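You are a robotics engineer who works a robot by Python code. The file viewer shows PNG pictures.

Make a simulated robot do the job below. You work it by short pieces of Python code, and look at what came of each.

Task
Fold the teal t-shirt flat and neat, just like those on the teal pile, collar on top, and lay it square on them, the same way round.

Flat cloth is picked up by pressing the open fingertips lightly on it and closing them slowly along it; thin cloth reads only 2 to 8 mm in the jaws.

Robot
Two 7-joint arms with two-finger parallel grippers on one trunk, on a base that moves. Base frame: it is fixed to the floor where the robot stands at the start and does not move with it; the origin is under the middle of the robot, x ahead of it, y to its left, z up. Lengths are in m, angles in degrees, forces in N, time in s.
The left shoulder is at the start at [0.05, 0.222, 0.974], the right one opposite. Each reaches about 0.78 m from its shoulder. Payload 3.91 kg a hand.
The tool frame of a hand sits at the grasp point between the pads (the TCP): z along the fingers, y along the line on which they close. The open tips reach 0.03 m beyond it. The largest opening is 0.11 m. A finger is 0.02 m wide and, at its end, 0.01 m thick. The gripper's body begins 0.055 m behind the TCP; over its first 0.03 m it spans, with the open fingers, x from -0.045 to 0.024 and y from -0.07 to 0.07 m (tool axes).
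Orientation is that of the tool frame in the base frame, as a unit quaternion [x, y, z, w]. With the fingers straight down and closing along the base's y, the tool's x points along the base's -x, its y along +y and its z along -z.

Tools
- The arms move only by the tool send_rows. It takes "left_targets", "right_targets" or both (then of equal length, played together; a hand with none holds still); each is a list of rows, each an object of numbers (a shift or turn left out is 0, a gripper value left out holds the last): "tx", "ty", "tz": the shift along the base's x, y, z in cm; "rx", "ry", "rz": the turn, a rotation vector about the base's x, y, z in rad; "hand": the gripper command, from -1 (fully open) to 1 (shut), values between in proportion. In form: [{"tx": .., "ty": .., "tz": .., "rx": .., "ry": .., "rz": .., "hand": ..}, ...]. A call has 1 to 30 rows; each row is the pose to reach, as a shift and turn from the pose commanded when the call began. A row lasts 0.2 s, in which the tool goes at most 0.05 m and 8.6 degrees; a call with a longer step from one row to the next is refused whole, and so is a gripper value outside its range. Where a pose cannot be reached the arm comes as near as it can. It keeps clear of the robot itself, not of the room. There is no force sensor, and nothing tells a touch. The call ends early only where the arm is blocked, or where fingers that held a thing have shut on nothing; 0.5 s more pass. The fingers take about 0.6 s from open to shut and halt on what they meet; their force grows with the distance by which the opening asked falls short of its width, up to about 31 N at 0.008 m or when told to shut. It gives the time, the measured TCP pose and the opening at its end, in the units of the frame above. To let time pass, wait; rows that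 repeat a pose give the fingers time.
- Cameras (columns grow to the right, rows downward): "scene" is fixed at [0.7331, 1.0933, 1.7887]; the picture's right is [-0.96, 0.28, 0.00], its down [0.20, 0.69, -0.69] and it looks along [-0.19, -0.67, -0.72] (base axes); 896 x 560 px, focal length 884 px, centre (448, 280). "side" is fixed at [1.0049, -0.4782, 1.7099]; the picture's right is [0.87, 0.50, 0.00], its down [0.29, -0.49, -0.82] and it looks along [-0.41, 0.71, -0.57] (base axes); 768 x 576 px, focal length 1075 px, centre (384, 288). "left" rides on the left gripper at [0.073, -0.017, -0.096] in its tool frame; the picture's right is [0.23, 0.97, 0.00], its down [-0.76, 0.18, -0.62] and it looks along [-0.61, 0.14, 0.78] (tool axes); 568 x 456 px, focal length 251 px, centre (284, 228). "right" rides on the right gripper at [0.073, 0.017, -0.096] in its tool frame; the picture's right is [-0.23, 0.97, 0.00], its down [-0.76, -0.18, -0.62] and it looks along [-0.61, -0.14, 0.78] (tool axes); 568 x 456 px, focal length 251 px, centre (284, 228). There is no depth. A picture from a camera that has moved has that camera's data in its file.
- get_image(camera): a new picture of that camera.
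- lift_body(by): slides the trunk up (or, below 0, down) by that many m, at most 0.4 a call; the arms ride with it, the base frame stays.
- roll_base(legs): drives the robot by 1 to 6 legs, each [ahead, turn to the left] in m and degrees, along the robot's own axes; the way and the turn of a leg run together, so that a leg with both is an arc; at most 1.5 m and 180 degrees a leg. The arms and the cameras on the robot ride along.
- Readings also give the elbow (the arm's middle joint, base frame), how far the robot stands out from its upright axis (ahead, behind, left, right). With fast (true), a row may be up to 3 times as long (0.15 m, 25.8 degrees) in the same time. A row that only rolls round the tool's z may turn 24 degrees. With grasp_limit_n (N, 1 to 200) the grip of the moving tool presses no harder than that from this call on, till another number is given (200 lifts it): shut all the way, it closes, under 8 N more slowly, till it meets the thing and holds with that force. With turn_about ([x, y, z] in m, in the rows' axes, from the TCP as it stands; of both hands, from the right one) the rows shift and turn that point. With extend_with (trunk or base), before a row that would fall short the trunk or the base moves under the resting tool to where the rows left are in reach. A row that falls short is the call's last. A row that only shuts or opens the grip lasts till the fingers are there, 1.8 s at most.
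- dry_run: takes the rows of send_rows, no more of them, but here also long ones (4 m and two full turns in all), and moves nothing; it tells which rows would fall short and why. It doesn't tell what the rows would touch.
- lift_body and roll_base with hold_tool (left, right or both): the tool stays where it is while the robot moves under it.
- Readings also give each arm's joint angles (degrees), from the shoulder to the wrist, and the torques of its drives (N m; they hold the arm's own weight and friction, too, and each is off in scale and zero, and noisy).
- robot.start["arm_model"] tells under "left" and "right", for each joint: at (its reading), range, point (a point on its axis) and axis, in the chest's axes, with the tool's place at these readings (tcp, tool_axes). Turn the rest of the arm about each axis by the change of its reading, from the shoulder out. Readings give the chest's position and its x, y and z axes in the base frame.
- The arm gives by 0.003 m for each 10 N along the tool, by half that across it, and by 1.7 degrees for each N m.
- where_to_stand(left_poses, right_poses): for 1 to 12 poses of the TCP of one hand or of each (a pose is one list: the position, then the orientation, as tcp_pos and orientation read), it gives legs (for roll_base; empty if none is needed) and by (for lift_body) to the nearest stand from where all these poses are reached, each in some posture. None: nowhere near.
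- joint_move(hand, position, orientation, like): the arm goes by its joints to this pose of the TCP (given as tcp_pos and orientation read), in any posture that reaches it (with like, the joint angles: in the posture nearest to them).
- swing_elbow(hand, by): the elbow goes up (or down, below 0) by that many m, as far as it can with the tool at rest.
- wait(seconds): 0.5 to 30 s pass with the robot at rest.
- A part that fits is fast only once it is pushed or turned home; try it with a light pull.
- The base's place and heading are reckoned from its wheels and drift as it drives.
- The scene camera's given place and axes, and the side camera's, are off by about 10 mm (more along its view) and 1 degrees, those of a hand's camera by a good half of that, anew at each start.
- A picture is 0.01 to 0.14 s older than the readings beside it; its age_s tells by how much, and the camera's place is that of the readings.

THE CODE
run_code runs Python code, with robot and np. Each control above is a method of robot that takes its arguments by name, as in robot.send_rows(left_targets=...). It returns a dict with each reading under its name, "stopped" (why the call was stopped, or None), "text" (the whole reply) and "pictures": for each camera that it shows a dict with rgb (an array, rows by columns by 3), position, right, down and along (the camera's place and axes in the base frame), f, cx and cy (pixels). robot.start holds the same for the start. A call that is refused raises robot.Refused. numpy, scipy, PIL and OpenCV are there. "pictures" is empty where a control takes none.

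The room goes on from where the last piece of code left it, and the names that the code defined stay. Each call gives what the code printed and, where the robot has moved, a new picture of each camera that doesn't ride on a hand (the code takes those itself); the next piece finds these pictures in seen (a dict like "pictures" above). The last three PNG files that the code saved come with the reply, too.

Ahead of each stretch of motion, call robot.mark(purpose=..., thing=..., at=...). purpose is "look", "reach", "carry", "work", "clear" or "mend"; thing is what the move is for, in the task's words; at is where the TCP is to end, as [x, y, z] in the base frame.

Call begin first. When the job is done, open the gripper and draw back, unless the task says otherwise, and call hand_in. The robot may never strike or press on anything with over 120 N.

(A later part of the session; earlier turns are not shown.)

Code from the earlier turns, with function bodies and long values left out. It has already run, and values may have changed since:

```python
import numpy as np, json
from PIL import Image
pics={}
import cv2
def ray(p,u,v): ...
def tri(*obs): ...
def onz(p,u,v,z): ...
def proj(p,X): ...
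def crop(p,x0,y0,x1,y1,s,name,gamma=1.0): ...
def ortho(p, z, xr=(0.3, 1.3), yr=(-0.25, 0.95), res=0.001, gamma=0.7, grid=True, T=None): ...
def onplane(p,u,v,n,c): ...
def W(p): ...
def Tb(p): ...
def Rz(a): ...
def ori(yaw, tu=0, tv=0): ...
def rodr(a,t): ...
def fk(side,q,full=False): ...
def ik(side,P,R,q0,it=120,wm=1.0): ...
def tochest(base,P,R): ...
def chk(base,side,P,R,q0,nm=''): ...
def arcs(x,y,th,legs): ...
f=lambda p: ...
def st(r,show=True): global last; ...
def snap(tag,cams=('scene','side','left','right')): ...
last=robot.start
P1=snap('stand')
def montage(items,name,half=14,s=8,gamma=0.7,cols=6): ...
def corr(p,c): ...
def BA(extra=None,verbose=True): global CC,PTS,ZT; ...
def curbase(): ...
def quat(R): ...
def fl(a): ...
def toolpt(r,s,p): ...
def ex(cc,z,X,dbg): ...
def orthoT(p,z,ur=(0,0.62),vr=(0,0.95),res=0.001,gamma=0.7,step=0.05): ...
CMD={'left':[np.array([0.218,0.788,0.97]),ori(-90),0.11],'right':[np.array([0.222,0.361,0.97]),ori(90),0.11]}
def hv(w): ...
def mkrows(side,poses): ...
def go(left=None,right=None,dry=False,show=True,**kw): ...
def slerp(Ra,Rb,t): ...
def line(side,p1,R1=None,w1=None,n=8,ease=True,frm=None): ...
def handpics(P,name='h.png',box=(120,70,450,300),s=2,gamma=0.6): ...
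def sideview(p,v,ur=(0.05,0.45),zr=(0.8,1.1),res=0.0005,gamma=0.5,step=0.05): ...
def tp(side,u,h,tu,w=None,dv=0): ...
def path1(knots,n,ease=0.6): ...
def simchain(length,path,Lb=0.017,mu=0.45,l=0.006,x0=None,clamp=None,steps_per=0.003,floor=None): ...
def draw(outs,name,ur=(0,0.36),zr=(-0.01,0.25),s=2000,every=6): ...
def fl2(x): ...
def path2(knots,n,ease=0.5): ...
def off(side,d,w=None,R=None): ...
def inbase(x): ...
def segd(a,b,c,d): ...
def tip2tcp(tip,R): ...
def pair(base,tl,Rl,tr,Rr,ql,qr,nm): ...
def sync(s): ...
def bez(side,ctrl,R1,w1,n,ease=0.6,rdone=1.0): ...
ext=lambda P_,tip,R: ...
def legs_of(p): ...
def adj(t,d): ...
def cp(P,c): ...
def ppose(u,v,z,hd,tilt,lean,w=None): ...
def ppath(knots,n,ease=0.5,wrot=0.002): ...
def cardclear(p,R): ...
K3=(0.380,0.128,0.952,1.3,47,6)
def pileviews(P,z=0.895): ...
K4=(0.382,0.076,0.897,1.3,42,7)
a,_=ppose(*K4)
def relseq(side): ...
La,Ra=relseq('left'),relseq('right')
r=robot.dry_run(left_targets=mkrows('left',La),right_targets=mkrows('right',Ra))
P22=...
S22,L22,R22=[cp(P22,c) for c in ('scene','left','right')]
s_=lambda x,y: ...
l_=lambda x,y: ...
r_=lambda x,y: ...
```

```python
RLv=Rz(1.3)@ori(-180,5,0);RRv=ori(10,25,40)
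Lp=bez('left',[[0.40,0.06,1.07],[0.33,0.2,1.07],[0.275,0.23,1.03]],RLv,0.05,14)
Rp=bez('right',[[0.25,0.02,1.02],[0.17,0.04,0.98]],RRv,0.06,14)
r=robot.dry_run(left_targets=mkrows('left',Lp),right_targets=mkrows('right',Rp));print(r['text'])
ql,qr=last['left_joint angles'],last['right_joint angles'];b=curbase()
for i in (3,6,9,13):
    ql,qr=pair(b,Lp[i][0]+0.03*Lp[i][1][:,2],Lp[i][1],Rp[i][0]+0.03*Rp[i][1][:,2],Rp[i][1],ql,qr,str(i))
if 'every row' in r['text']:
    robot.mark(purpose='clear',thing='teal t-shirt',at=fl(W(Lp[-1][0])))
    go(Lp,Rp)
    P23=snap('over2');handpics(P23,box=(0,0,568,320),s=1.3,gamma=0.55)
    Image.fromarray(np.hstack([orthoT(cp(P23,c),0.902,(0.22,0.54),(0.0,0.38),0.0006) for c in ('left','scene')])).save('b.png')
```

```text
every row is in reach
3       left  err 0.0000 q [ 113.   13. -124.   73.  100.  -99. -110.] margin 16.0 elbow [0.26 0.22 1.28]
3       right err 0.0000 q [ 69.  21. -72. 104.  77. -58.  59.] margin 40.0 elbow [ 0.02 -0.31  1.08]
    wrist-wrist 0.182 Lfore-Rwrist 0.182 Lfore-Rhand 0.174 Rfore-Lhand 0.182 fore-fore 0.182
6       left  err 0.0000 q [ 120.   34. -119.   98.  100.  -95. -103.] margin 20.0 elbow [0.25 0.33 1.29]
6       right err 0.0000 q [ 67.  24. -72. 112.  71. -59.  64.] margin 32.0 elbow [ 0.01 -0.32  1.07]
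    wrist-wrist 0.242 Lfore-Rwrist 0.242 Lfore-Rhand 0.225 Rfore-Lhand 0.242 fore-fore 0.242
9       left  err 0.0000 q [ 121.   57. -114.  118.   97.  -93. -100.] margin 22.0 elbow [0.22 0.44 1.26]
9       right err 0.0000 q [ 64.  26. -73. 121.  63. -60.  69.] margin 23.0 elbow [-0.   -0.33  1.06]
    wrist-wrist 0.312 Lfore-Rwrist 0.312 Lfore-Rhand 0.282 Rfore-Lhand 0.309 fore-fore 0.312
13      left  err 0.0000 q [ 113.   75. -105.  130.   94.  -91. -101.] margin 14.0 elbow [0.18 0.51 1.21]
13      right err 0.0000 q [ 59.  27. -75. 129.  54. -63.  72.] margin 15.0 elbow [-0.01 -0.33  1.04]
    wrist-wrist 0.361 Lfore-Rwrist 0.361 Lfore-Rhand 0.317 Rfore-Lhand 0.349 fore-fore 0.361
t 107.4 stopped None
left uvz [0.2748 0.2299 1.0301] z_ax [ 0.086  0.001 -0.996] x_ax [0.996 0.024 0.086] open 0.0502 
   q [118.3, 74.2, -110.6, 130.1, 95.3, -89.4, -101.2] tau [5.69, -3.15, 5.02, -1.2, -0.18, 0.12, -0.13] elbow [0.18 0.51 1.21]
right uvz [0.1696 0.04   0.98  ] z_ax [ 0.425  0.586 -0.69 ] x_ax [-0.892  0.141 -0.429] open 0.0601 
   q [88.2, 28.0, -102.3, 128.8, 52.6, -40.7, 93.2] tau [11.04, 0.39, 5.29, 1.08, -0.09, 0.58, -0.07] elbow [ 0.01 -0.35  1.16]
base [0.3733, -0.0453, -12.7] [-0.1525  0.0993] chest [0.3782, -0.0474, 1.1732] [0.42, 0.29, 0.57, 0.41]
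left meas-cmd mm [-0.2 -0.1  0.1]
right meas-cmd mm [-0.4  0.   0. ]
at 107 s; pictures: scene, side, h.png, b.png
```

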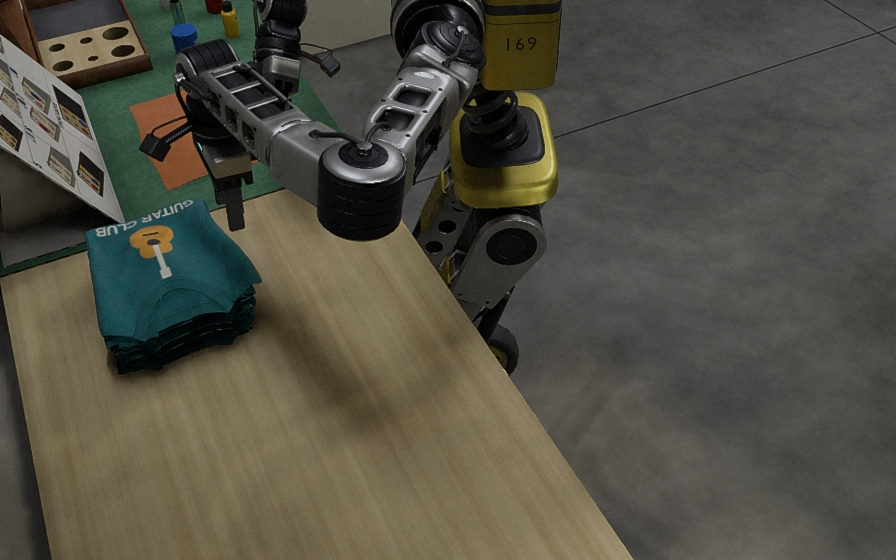

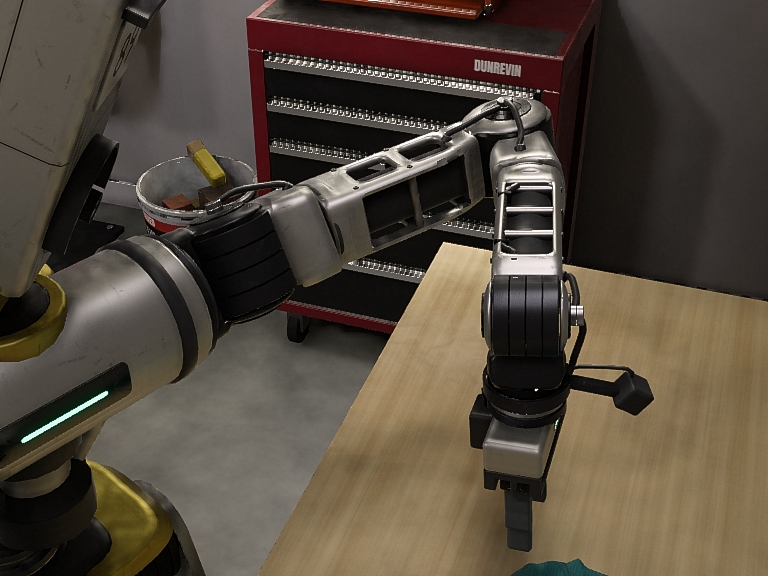

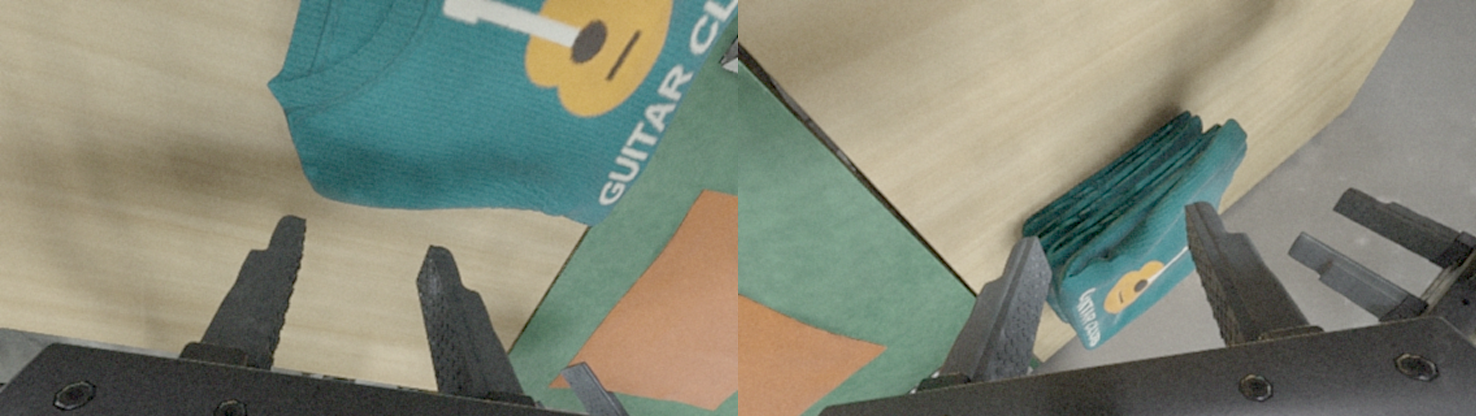

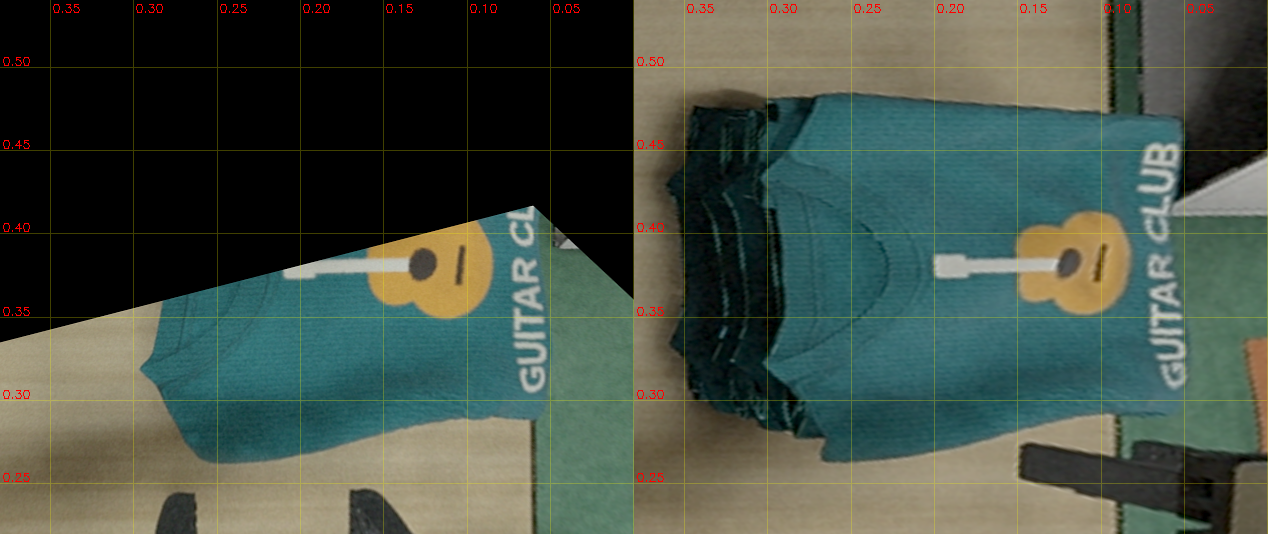

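```python
S23,L23,R23=[cp(P23,c) for c in ('scene','left','right')]
im=R23['rgb'];M=cv2.getRotationMatrix2D((305,175),-38-180+180,6.0);M[:,2]+=np.array([650-305,400-175])
t=cv2.warpAffine(im,M,(1300,800),flags=cv2.INTER_CUBIC);t=(255*(t/255.)**0.55).astype(np.uint8)
Image.fromarray(t[::-1,::-1]).save('a.png')
def sideview_u(p,u,vr=(0.02,0.33),zr=(0.81,0.95),res=0.00025,gamma=0.5):
    vs=np.arange(vr[1],vr[0],-res);zs=np.arange(zr[1],zr[0],-res);Vv,Zz=np.meshgrid(vs,zs)
    uv=proj(p,W(np.stack([np.full_like(Vv,u),Vv,Zz],-1))).astype(np.float32)
    im=cv2.remap(p['rgb'],uv[...,0]-0.5,uv[...,1]-0.5,cv2.INTER_CUBIC);im=(255*(im/255.)**gamma).astype(np.uint8)
    for z in np.arange(0.82,zr[1],0.02): r=int((zr[1]-z)/res);cv2.line(im,(0,r),(30,r),(255,0,0),1);cv2.putText(im,f'{z:.2f}',(32,r+4),0,0.45,(255,0,0),1)
    for v in np.arange(0.05,vr[1],0.05): c=int((vr[1]-v)/res);cv2.putText(im,f'{v:.2f}',(c-15,14),0,0.45,(255,0,0),1)
    return im
Image.fromarray(sideview_u(R23,0.28)).save('b.png')
print(tri((S23,261.6,282),(R23,(1231-738)/1.3,120/1.3)),Tb(tri((S23,261.6,282),(R23,(1231-738)/1.3,120/1.3))[0]))
crop(S23,200,240,290,350,10,'c.png',0.42)
```

```text
(array([0.7542, 0.1805, 0.8897]), [0.0005, 0.0005]) [0.2623 0.2541 0.8897]
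at 107 s; pictures: a.png, b.png, c.png
```

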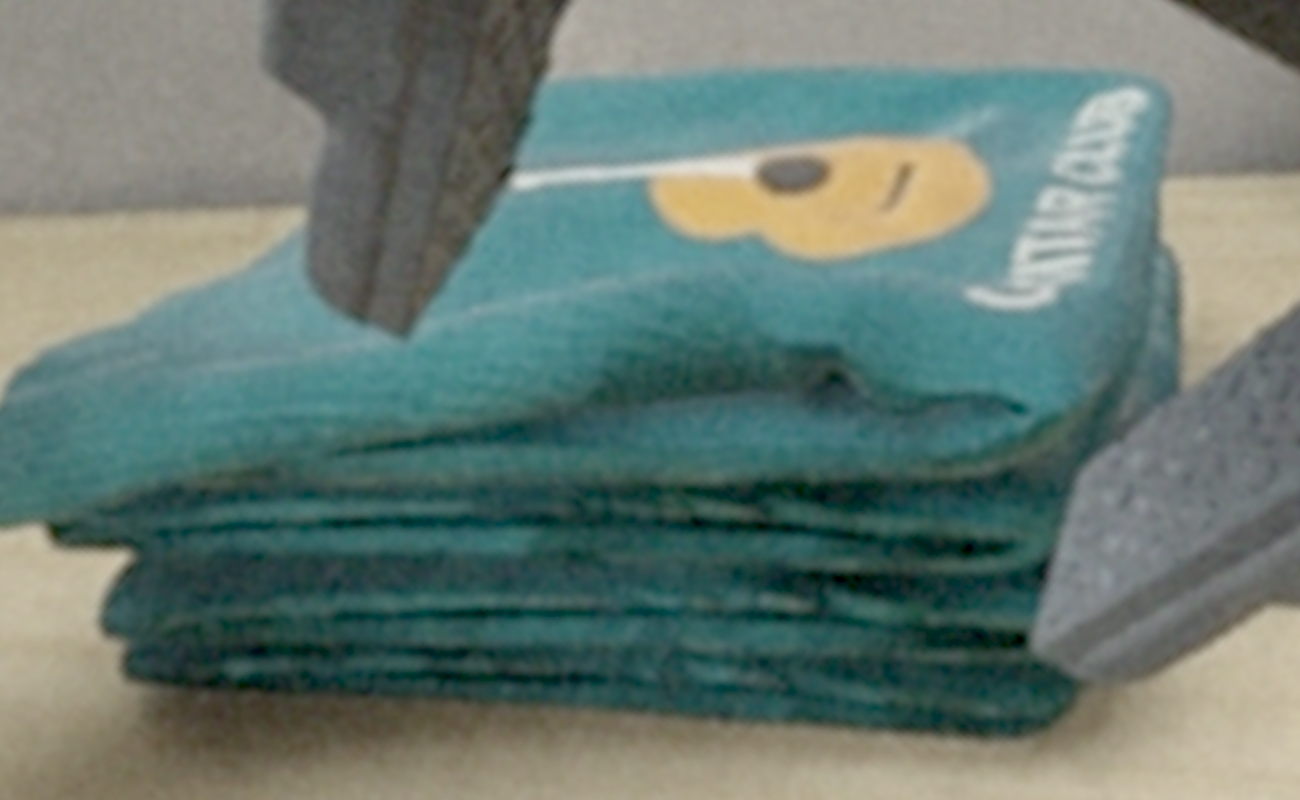

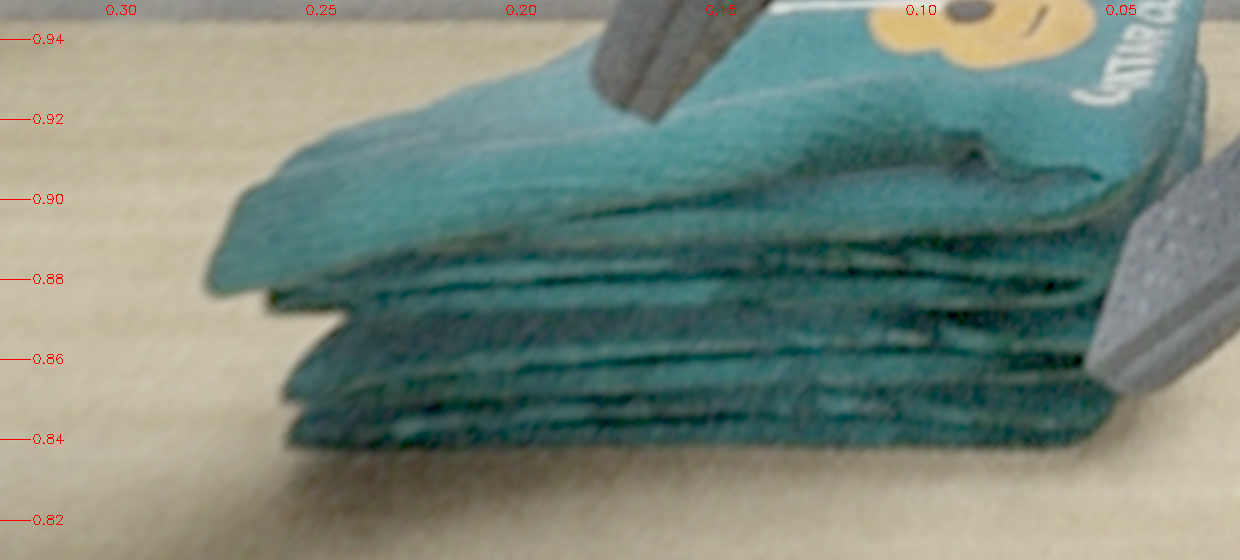

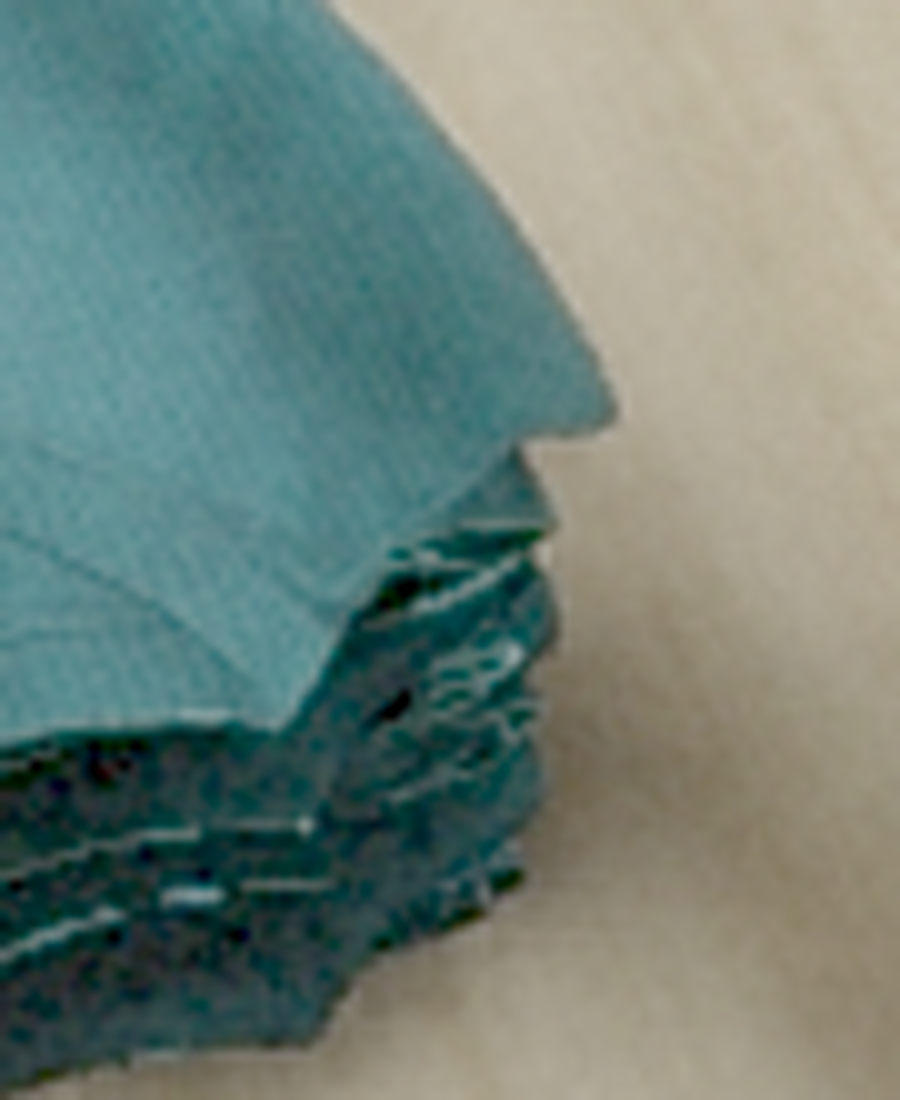

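```python
RLt=Rz(2)@ori(-180,0,0)
def lt(face,z,v=0.231,w=None): return (np.array([face-0.01,v,z+0.03]),RLt,w)
Lp=bez('left',[[0.24,0.231,1.0],[0.232,0.231,0.95],lt(0.246,0.890)[0]],RLt,0.028,9,ease=0.4)
Lp+=[lt(f_,z) for f_,z in ((0.251,0.888),(0.257,0.8865),(0.263,0.885),(0.269,0.883),(0.275,0.881),(0.280,0.8795),(0.284,0.8785),(0.286,0.878))]
r=robot.dry_run(left_targets=mkrows('left',Lp));print(r['text'])
if 'every row' in r['text']:
    robot.mark(purpose='work',thing='teal t-shirt (tuck the near shoulder in, flush with the pile)',at=fl(W(Lp[-1][0])))
    go(Lp)
    P24=snap('tuck');handpics(P24,box=(60,0,520,320),s=1.6,gamma=0.55);crop(P24['scene'],70,185,300,390,4.5,'c.png',0.5)
    Image.fromarray(np.hstack([orthoT(cp(P,'scene'),0.902,(0.22,0.54),(0.0,0.38),0.0006) for P in (P24,P23)])).save('b.png')
```

```text
every row is in reach
t 111.0 stopped None
left uvz [0.2751 0.2305 0.9084] z_ax [-0.    -0.002 -1.   ] x_ax [ 0.999  0.032 -0.   ] open 0.0281 
   q [102.3, 71.1, -120.3, 125.2, 82.4, -72.4, -101.3] tau [6.48, -1.35, 5.55, 0.07, -0.37, 0.2, -0.07] elbow [0.19 0.49 1.19]
right uvz [0.1697 0.0399 0.9802] z_ax [ 0.425  0.586 -0.69 ] x_ax [-0.892  0.141 -0.429] open 0.0601 
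   q [88.2, 28.0, -102.3, 128.7, 52.7, -40.6, 93.1] tau [10.87, -0.12, 5.14, 1.16, -0.17, 0.62, -0.03] elbow [ 0.01 -0.35  1.16]
base [0.3733, -0.0453, -12.7] [-0.1525  0.0993] chest [0.3779, -0.0473, 1.1734] [0.42, 0.29, 0.57, 0.41]
left meas-cmd mm [-0.9 -0.5  0.4]
right meas-cmd mm [-0.3 -0.1  0.2]
at 111 s; pictures: scene, side, h.png, c.png, b.png
```

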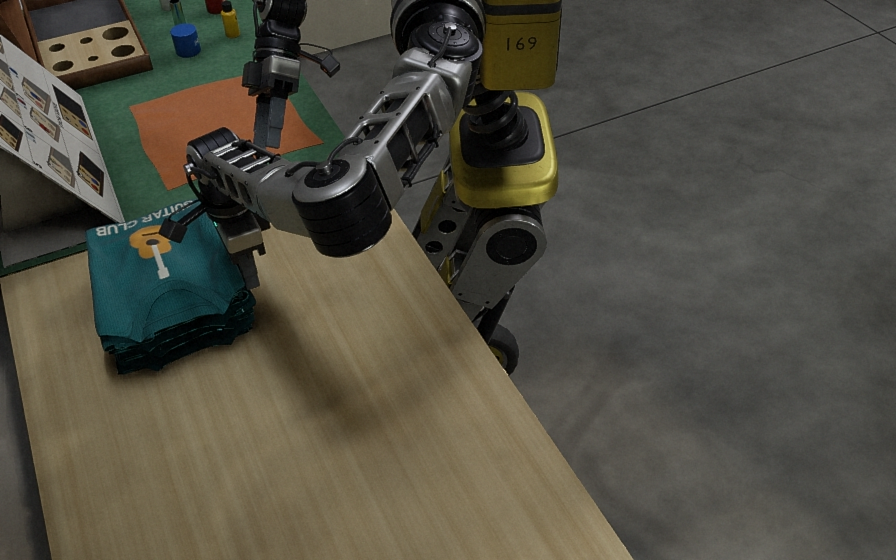

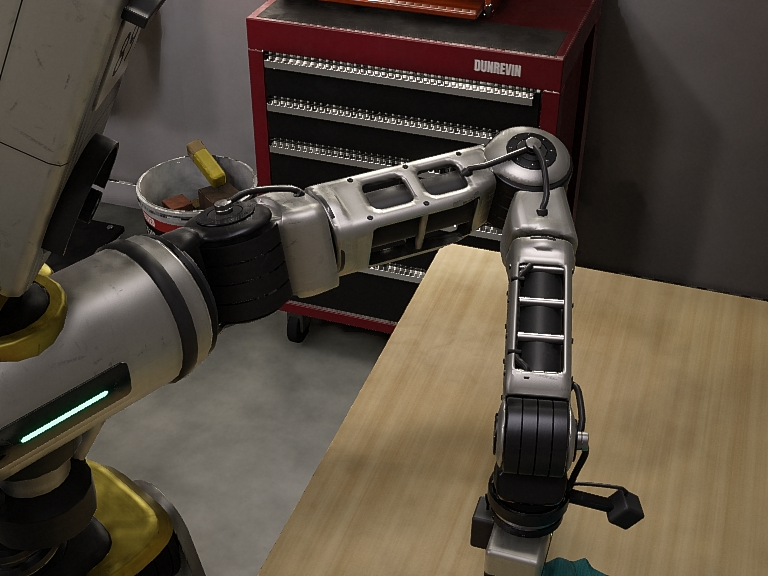

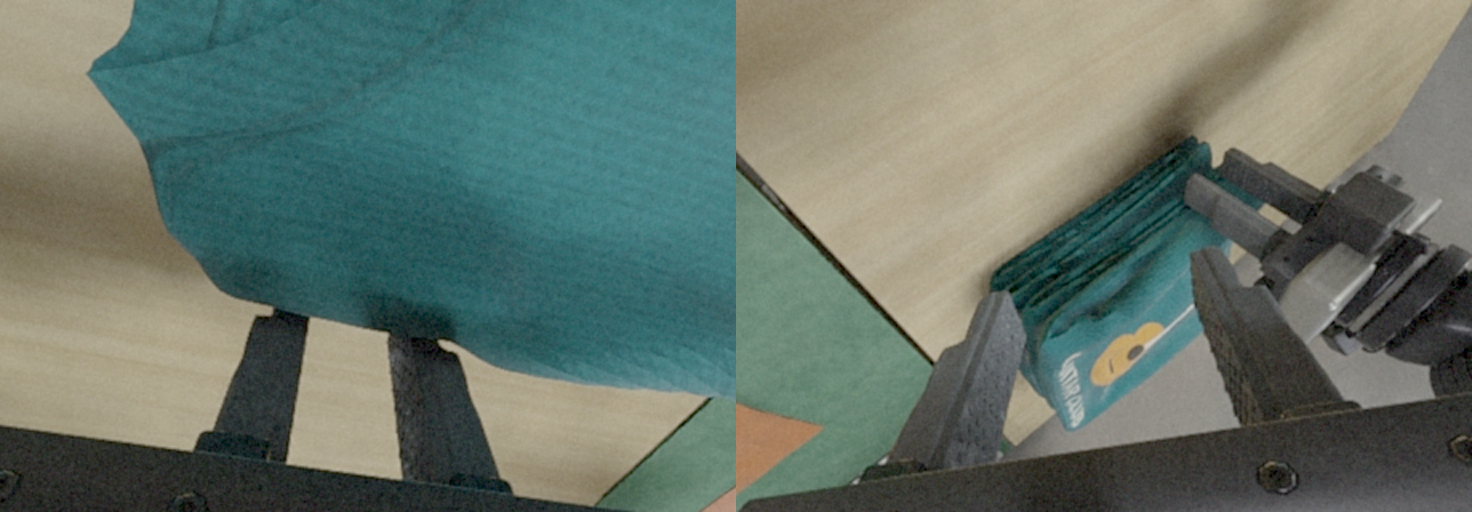

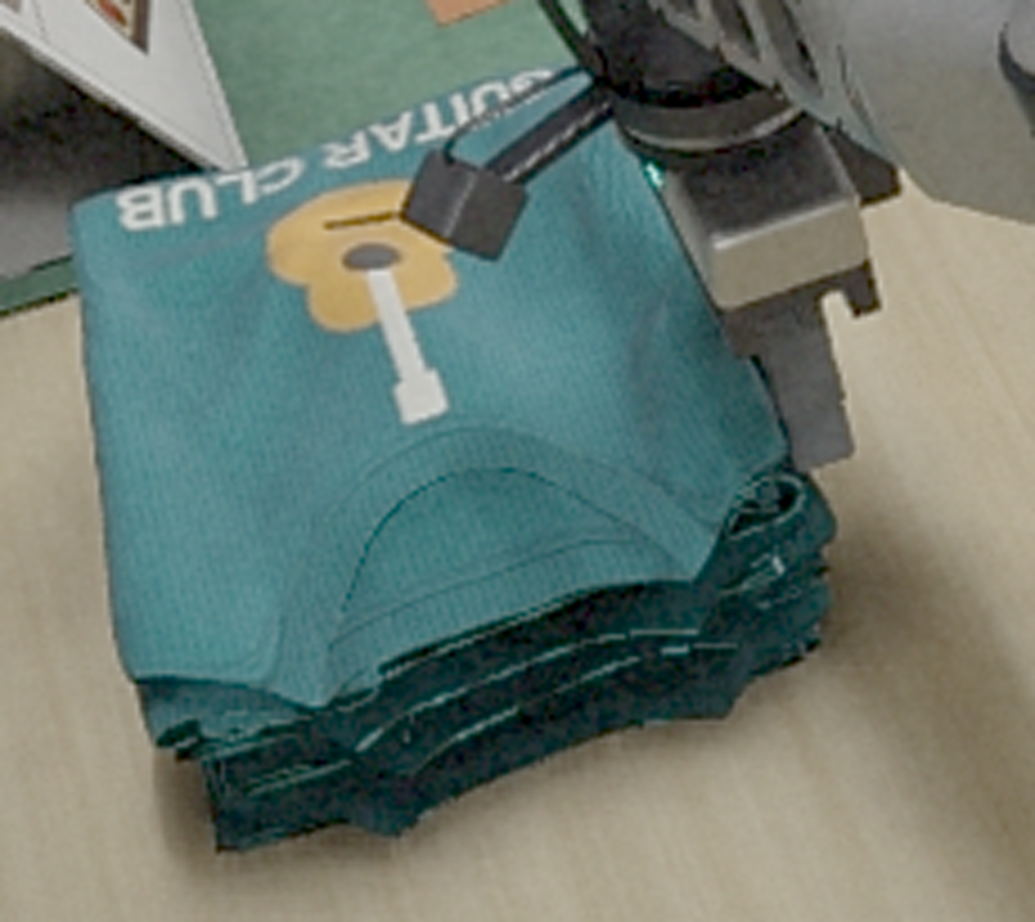

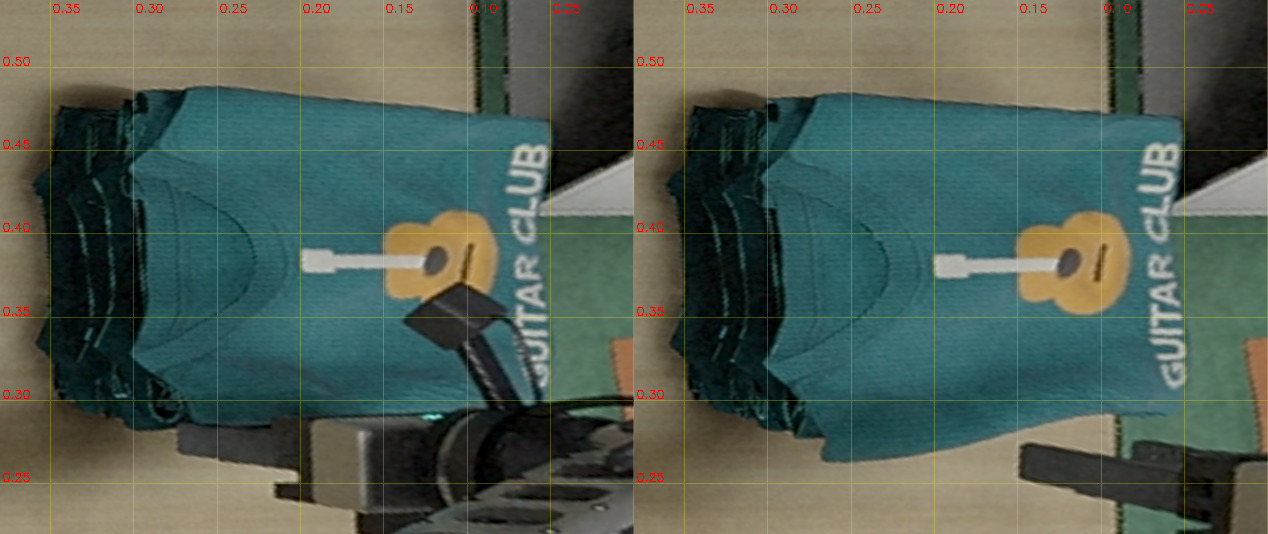

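```python
Lp=[lt(f_,z) for f_,z in ((0.283,0.878),(0.278,0.878),(0.271,0.878),(0.262,0.879),(0.252,0.883),(0.243,0.895),(0.238,0.917),(0.238,0.945),(0.24,0.965))]
r=robot.dry_run(left_targets=mkrows('left',Lp));print(r['text'])
if 'every row' in r['text']:
    robot.mark(purpose='clear',thing='teal t-shirt',at=fl(W(Lp[-1][0])))
    go(Lp)
    P25=snap('tuck_off');handpics(P25,box=(60,0,520,320),s=1.6,gamma=0.55);crop(P25['scene'],70,185,300,390,4.5,'c.png',0.5)
    Image.fromarray(np.hstack([orthoT(cp(P,'scene'),0.902,(0.22,0.54),(0.0,0.38),0.0006) for P in (P25,P23)])).save('b.png')
```

```text
every row is in reach
t 113.5 stopped None
left uvz [0.2295 0.2317 0.9958] z_ax [ 0.004 -0.004 -1.   ] x_ax [0.999 0.032 0.004] open 0.0281 
   q [111.8, 77.2, -110.3, 137.4, 93.9, -87.0, -96.1] tau [5.23, -2.16, 5.0, -0.11, -0.05, 0.09, -0.05] elbow [0.17 0.51 1.2 ]
right uvz [0.1699 0.04   0.9801] z_ax [ 0.425  0.586 -0.69 ] x_ax [-0.892  0.141 -0.429] open 0.0601 
   q [88.2, 28.0, -102.3, 128.7, 52.7, -40.6, 93.1] tau [10.86, -0.07, 5.2, 0.9, -0.16, 0.59, 0.0] elbow [ 0.01 -0.35  1.16]
base [0.3733, -0.0453, -12.7] [-0.1525  0.0993] chest [0.3781, -0.0472, 1.1734] [0.38, 0.29, 0.57, 0.41]
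left meas-cmd mm [-0.5  0.7  0.8]
right meas-cmd mm [-0.1  0.   0.1]
at 114 s; pictures: scene, side, h.png, c.png, b.png
```

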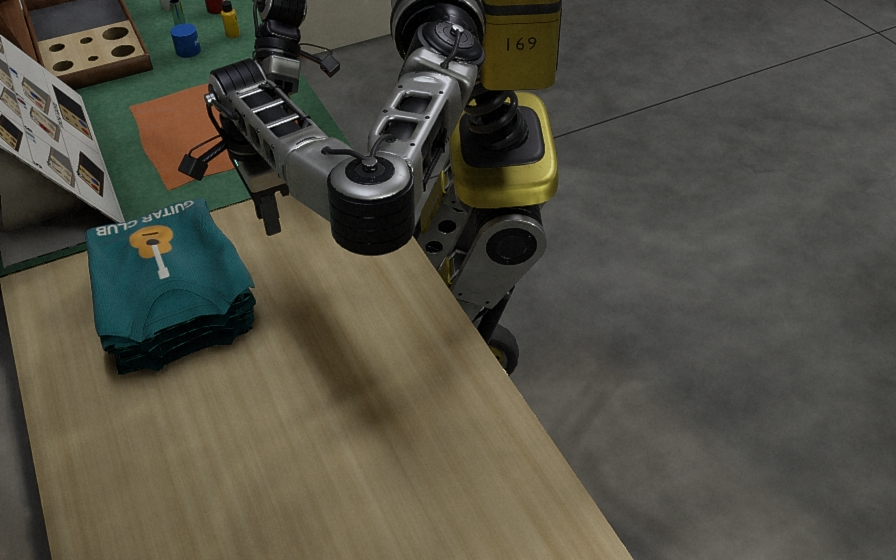

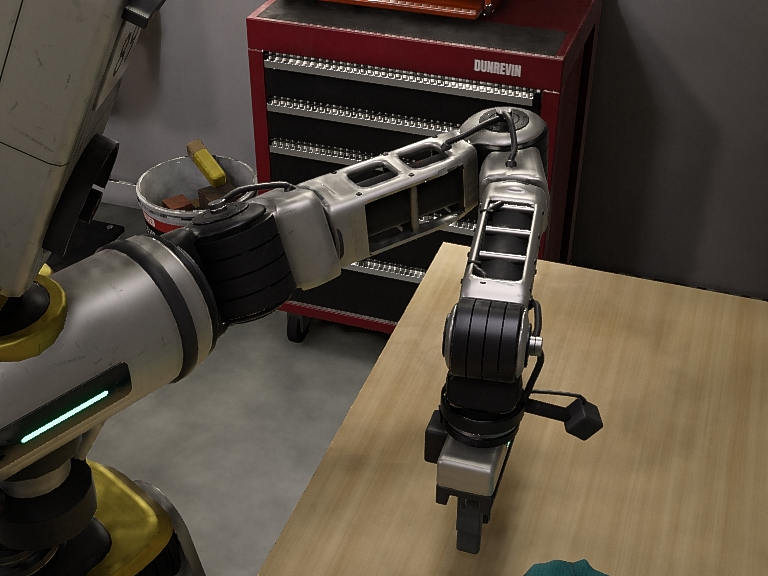

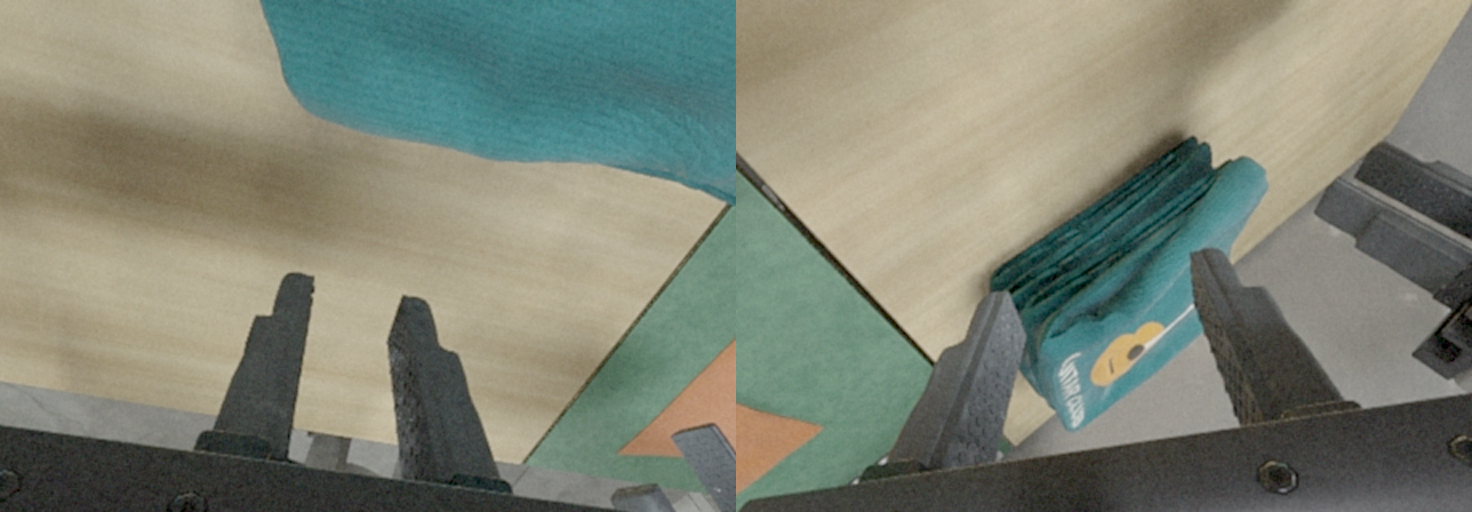

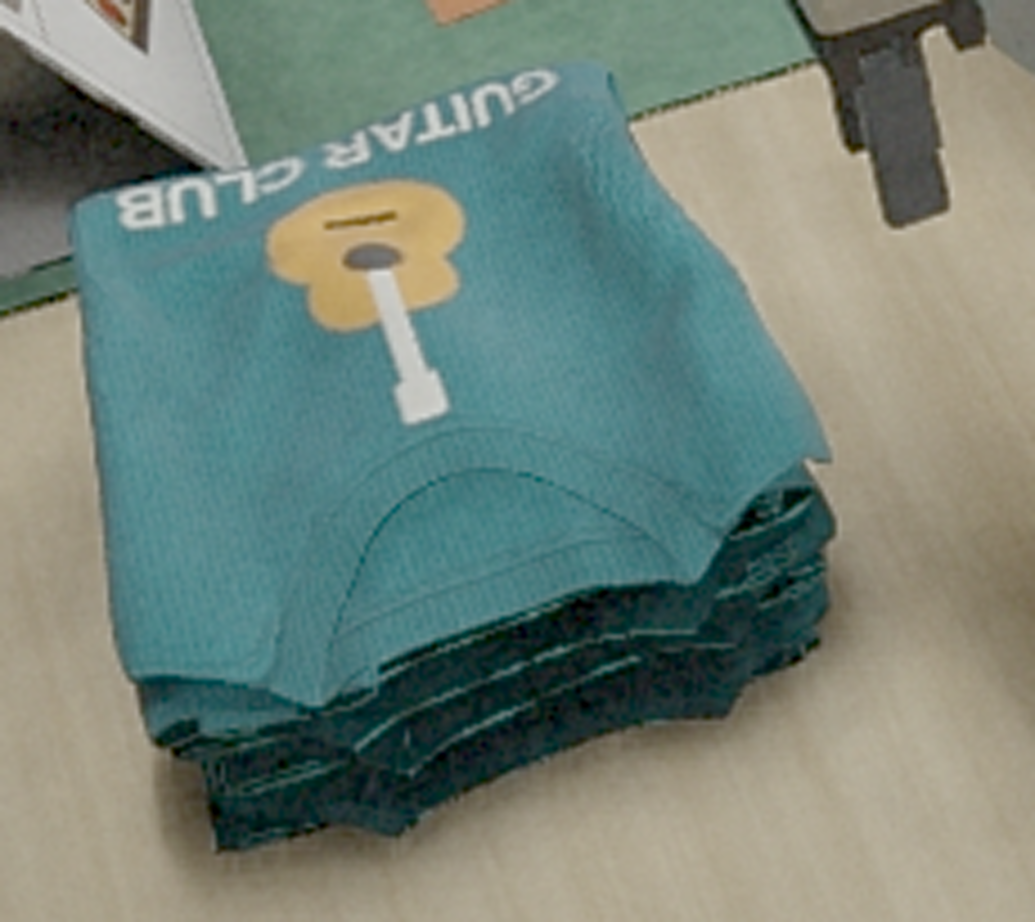

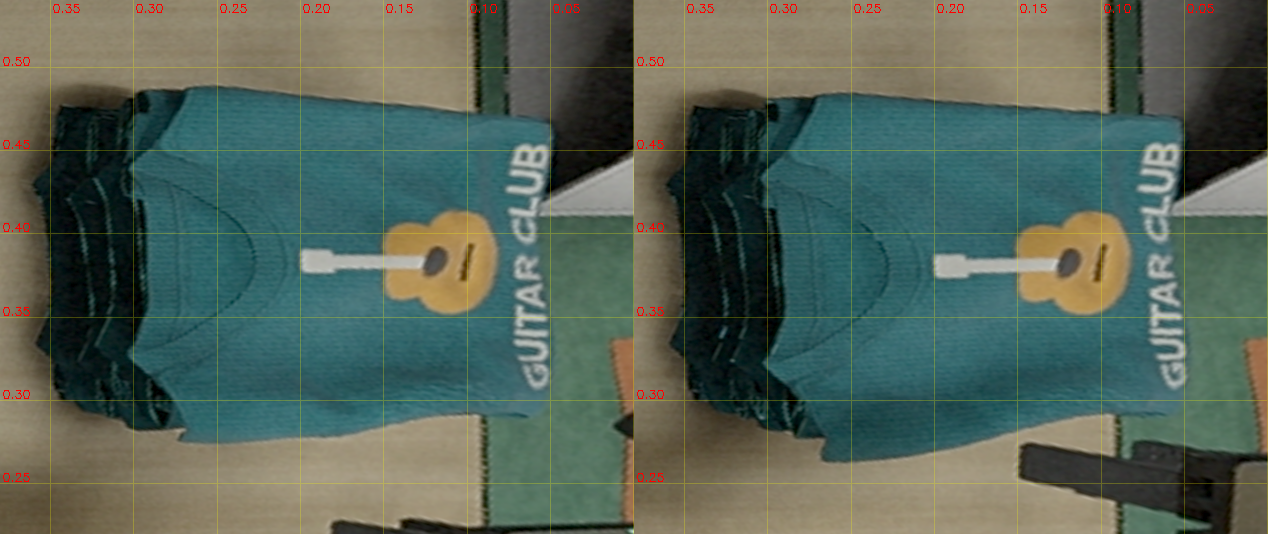

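```python
S25,L25,R25=[cp(P25,c) for c in ('scene','left','right')]
from scipy import ndimage as ni
def warp(p,z,ur,vr,res):
    us=np.arange(ur[1],ur[0],-res);vs=np.arange(vr[1],vr[0],-res);Vv,Uu=np.meshgrid(vs,us)
    uv=proj(p,W(np.stack([Uu,Vv,np.full_like(Uu,z)],-1))).astype(np.float32)
    return cv2.remap(p['rgb'].astype(np.float32),uv[...,0]-0.5,uv[...,1]-0.5,cv2.INTER_LINEAR,borderValue=(np.nan,)*3)
# space carving: a cell is free if any view sees table/other colour along it
def tealmask(p):
    a=cv2.GaussianBlur(p['rgb'],(3,3),0).astype(float);r,g,b_=a[...,0],a[...,1],a[...,2]
    bg=((r>g*0.98)&(r>b_*1.12)&(r>60)&(r<b_*1.9))|((g>b_*1.13)&(g>r*1.15)&(g>50))
    return bg
im=R25['rgb'];M=cv2.getRotationMatrix2D((305,175),-38+180,5.5);M[:,2]+=np.array([650-305,400-175])
t=cv2.warpAffine(im,M,(1300,800),flags=cv2.INTER_CUBIC);Image.fromarray((255*(t/255.)**0.55).astype(np.uint8)).save('a.png')
Image.fromarray(sideview_u(R25,0.30)).save('b.png')
print(Tb(R25['position']))
for nm,a in dict(farShoulder=(70+112/4.5,185+600/4.5),farMid=(70+95/4.5,185+430/4.5),farFold=(70+73/4.5,185+230/4.5),hemF=(70+155/4.5,185+742/4.5)).items(): print(nm,Tb(onz(S25,*a,0.897)))
Sp=cp(P1,'scene')
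for nm,a in dict(pileFarSh=(70+205/5,195+700/5),pileFarMid=(70+140/5,195+470/5),pileFarFold=(70+92/5,195+310/5)).items(): print(nm,Tb(onz(Sp,*a,0.866)))
```

```text
[0.0708 0.0029 1.0233]
farShoulder [0.4867 0.2281 0.897 ]
farMid [0.4786 0.1532 0.897 ]
farFold [0.4689 0.0563 0.897 ]
hemF [0.4853 0.2899 0.897 ]
pileFarSh [0.4755 0.2371 0.866 ]
pileFarMid [0.4758 0.1403 0.866 ]
pileFarFold [0.4766 0.0666 0.866 ]
at 114 s; pictures: a.png, b.png
```

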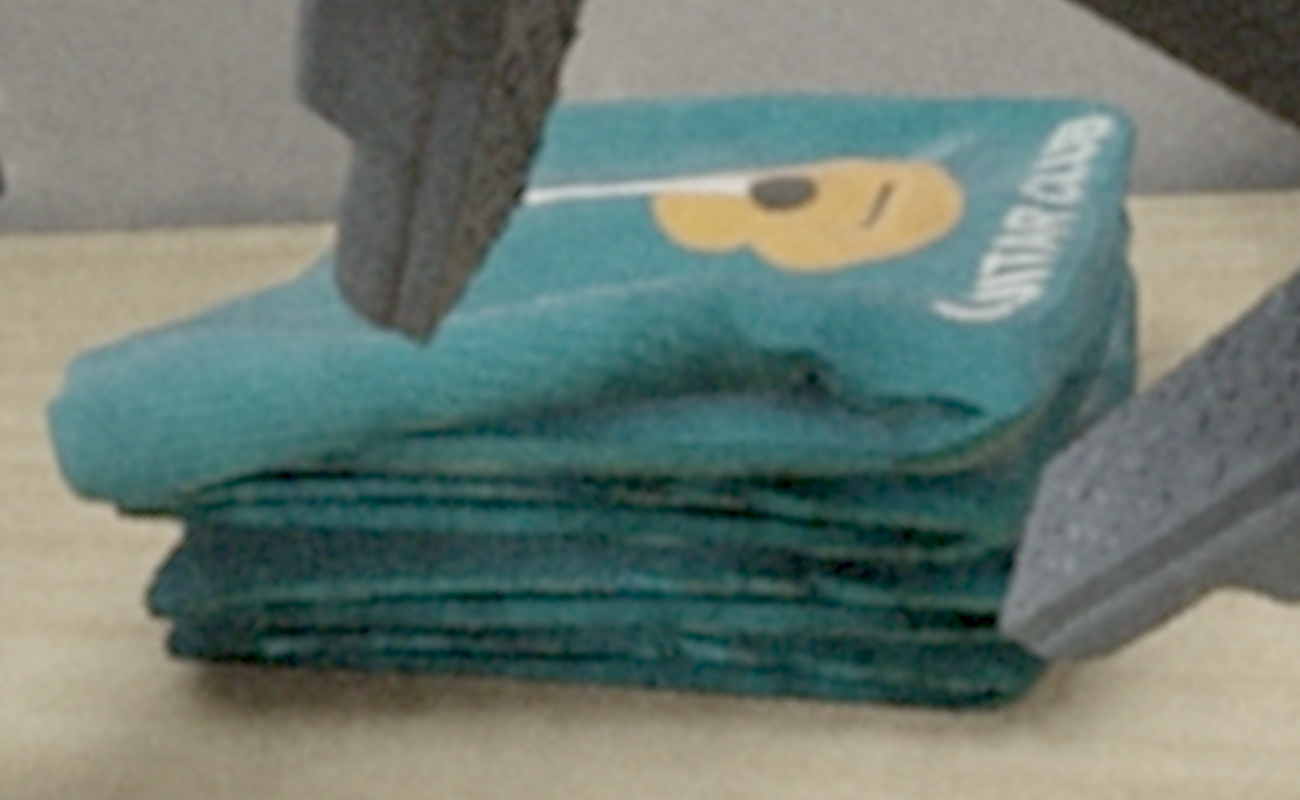

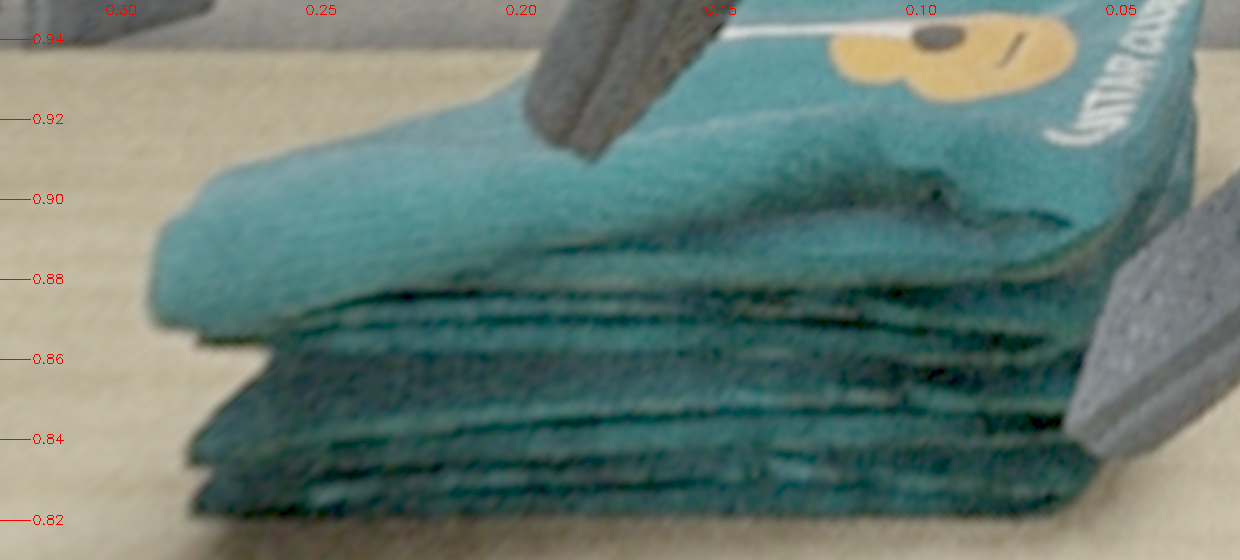

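```python
Lp=line('left',[0.22,0.36,1.09],None,0.11,7);Rp=line('right',[0.16,-0.04,1.07],ori(10,20,25),0.11,7)
r=robot.dry_run(left_targets=mkrows('left',Lp),right_targets=mkrows('right',Rp));print(r['text'])
if 'every row' in r['text']:
    robot.mark(purpose='clear',thing='teal t-shirt',at=fl(W(Lp[-1][0])))
    go(Lp,Rp)
    P26=snap('end')
    Image.fromarray(np.hstack([cv2.resize((255*(P['scene']['rgb'][0:400,0:340]/255.)**0.6).astype(np.uint8),None,fx=2,fy=2,interpolation=cv2.INTER_CUBIC) for P in (pics,P26)])).save('a.png')
    a=P25['scene']['rgb'][195:380,80:262].astype(float);b_=P26['scene']['rgb'][195:380,80:262].astype(float)
    print(cv2.phaseCorrelate(a[...,1],b_[...,1]))
```

```text
every row is in reach
t 115.4 stopped None
left uvz [0.2199 0.3603 1.0907] z_ax [ 0.002 -0.004 -1.   ] x_ax [1.    0.03  0.002] open 0.1099 
   q [119.8, 101.8, -89.7, 132.8, 106.7, -115.1, -120.7] tau [2.3, -4.62, 4.35, -1.23, -0.04, 0.07, -0.07] elbow [0.06 0.57 1.15]
right uvz [ 0.1594 -0.0402  1.0706] z_ax [ 0.344  0.4   -0.85 ] x_ax [-0.925 -0.013 -0.38 ] open 0.1099 
   q [110.2, 37.8, -97.2, 129.0, 94.5, -54.2, 65.3] tau [9.95, -1.06, 4.53, -1.34, -0.07, 0.54, 0.03] elbow [-0.04 -0.37  1.26]
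base [0.3733, -0.0453, -12.7] [-0.1525  0.0993] chest [0.3781, -0.0472, 1.1727] [0.38, 0.29, 0.58, 0.45]
left meas-cmd mm [-0.1  0.3  0.7]
right meas-cmd mm [-0.6 -0.2  0.6]
((-0.013772550510225301, 0.002968993920291041), 0.8816853720280259)
at 115 s; pictures: scene, side, a.png
```

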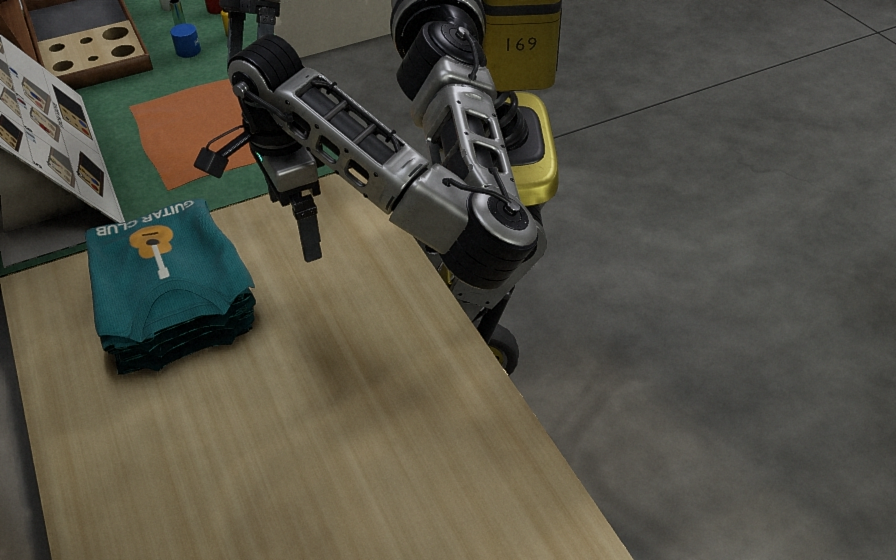

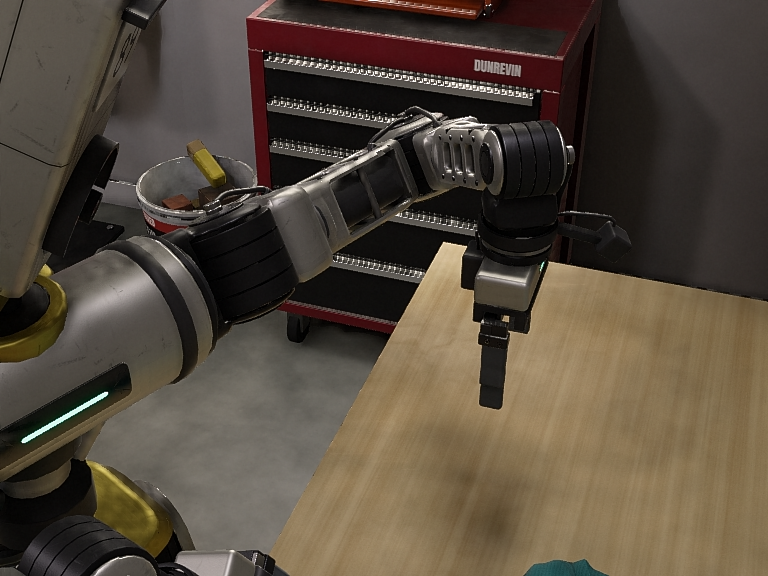

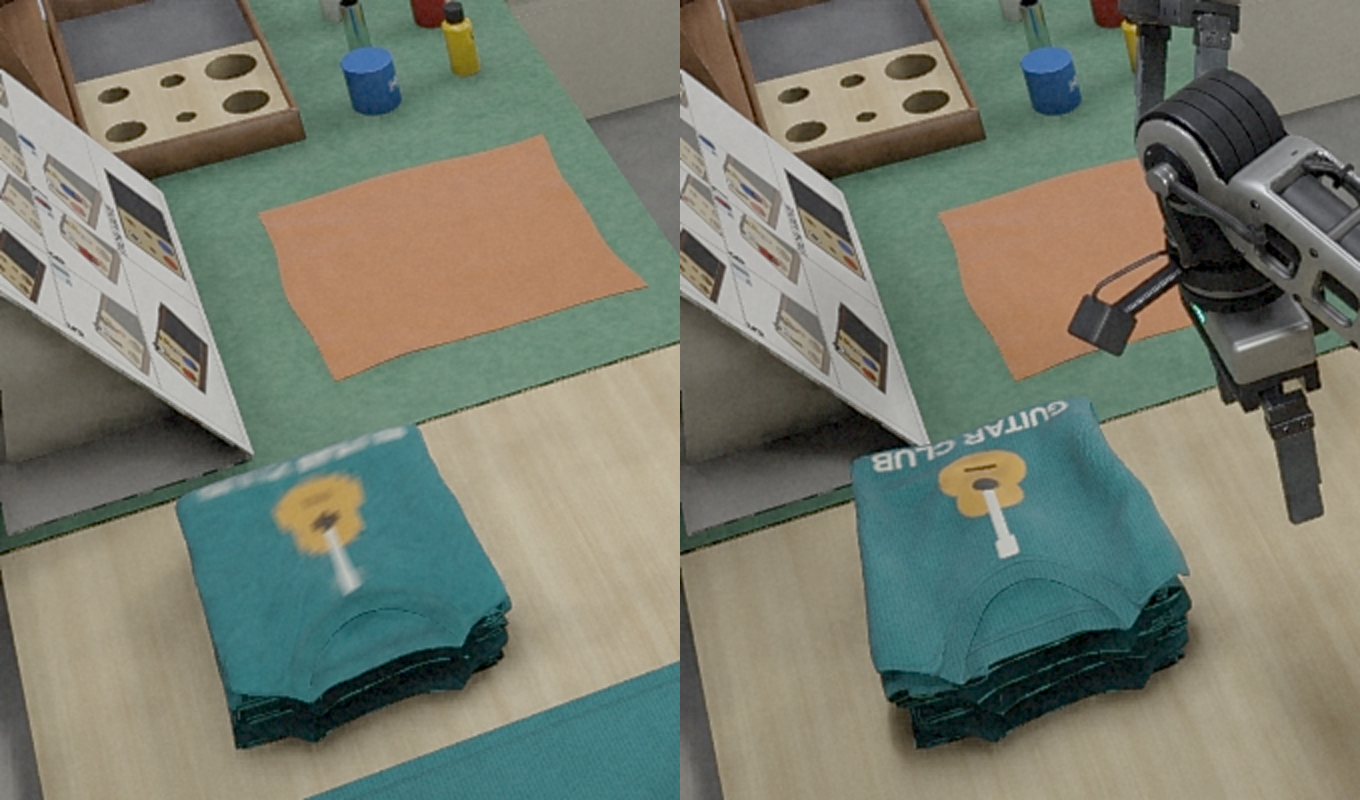

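Request:
hand_in()

```text
Handed in.
```

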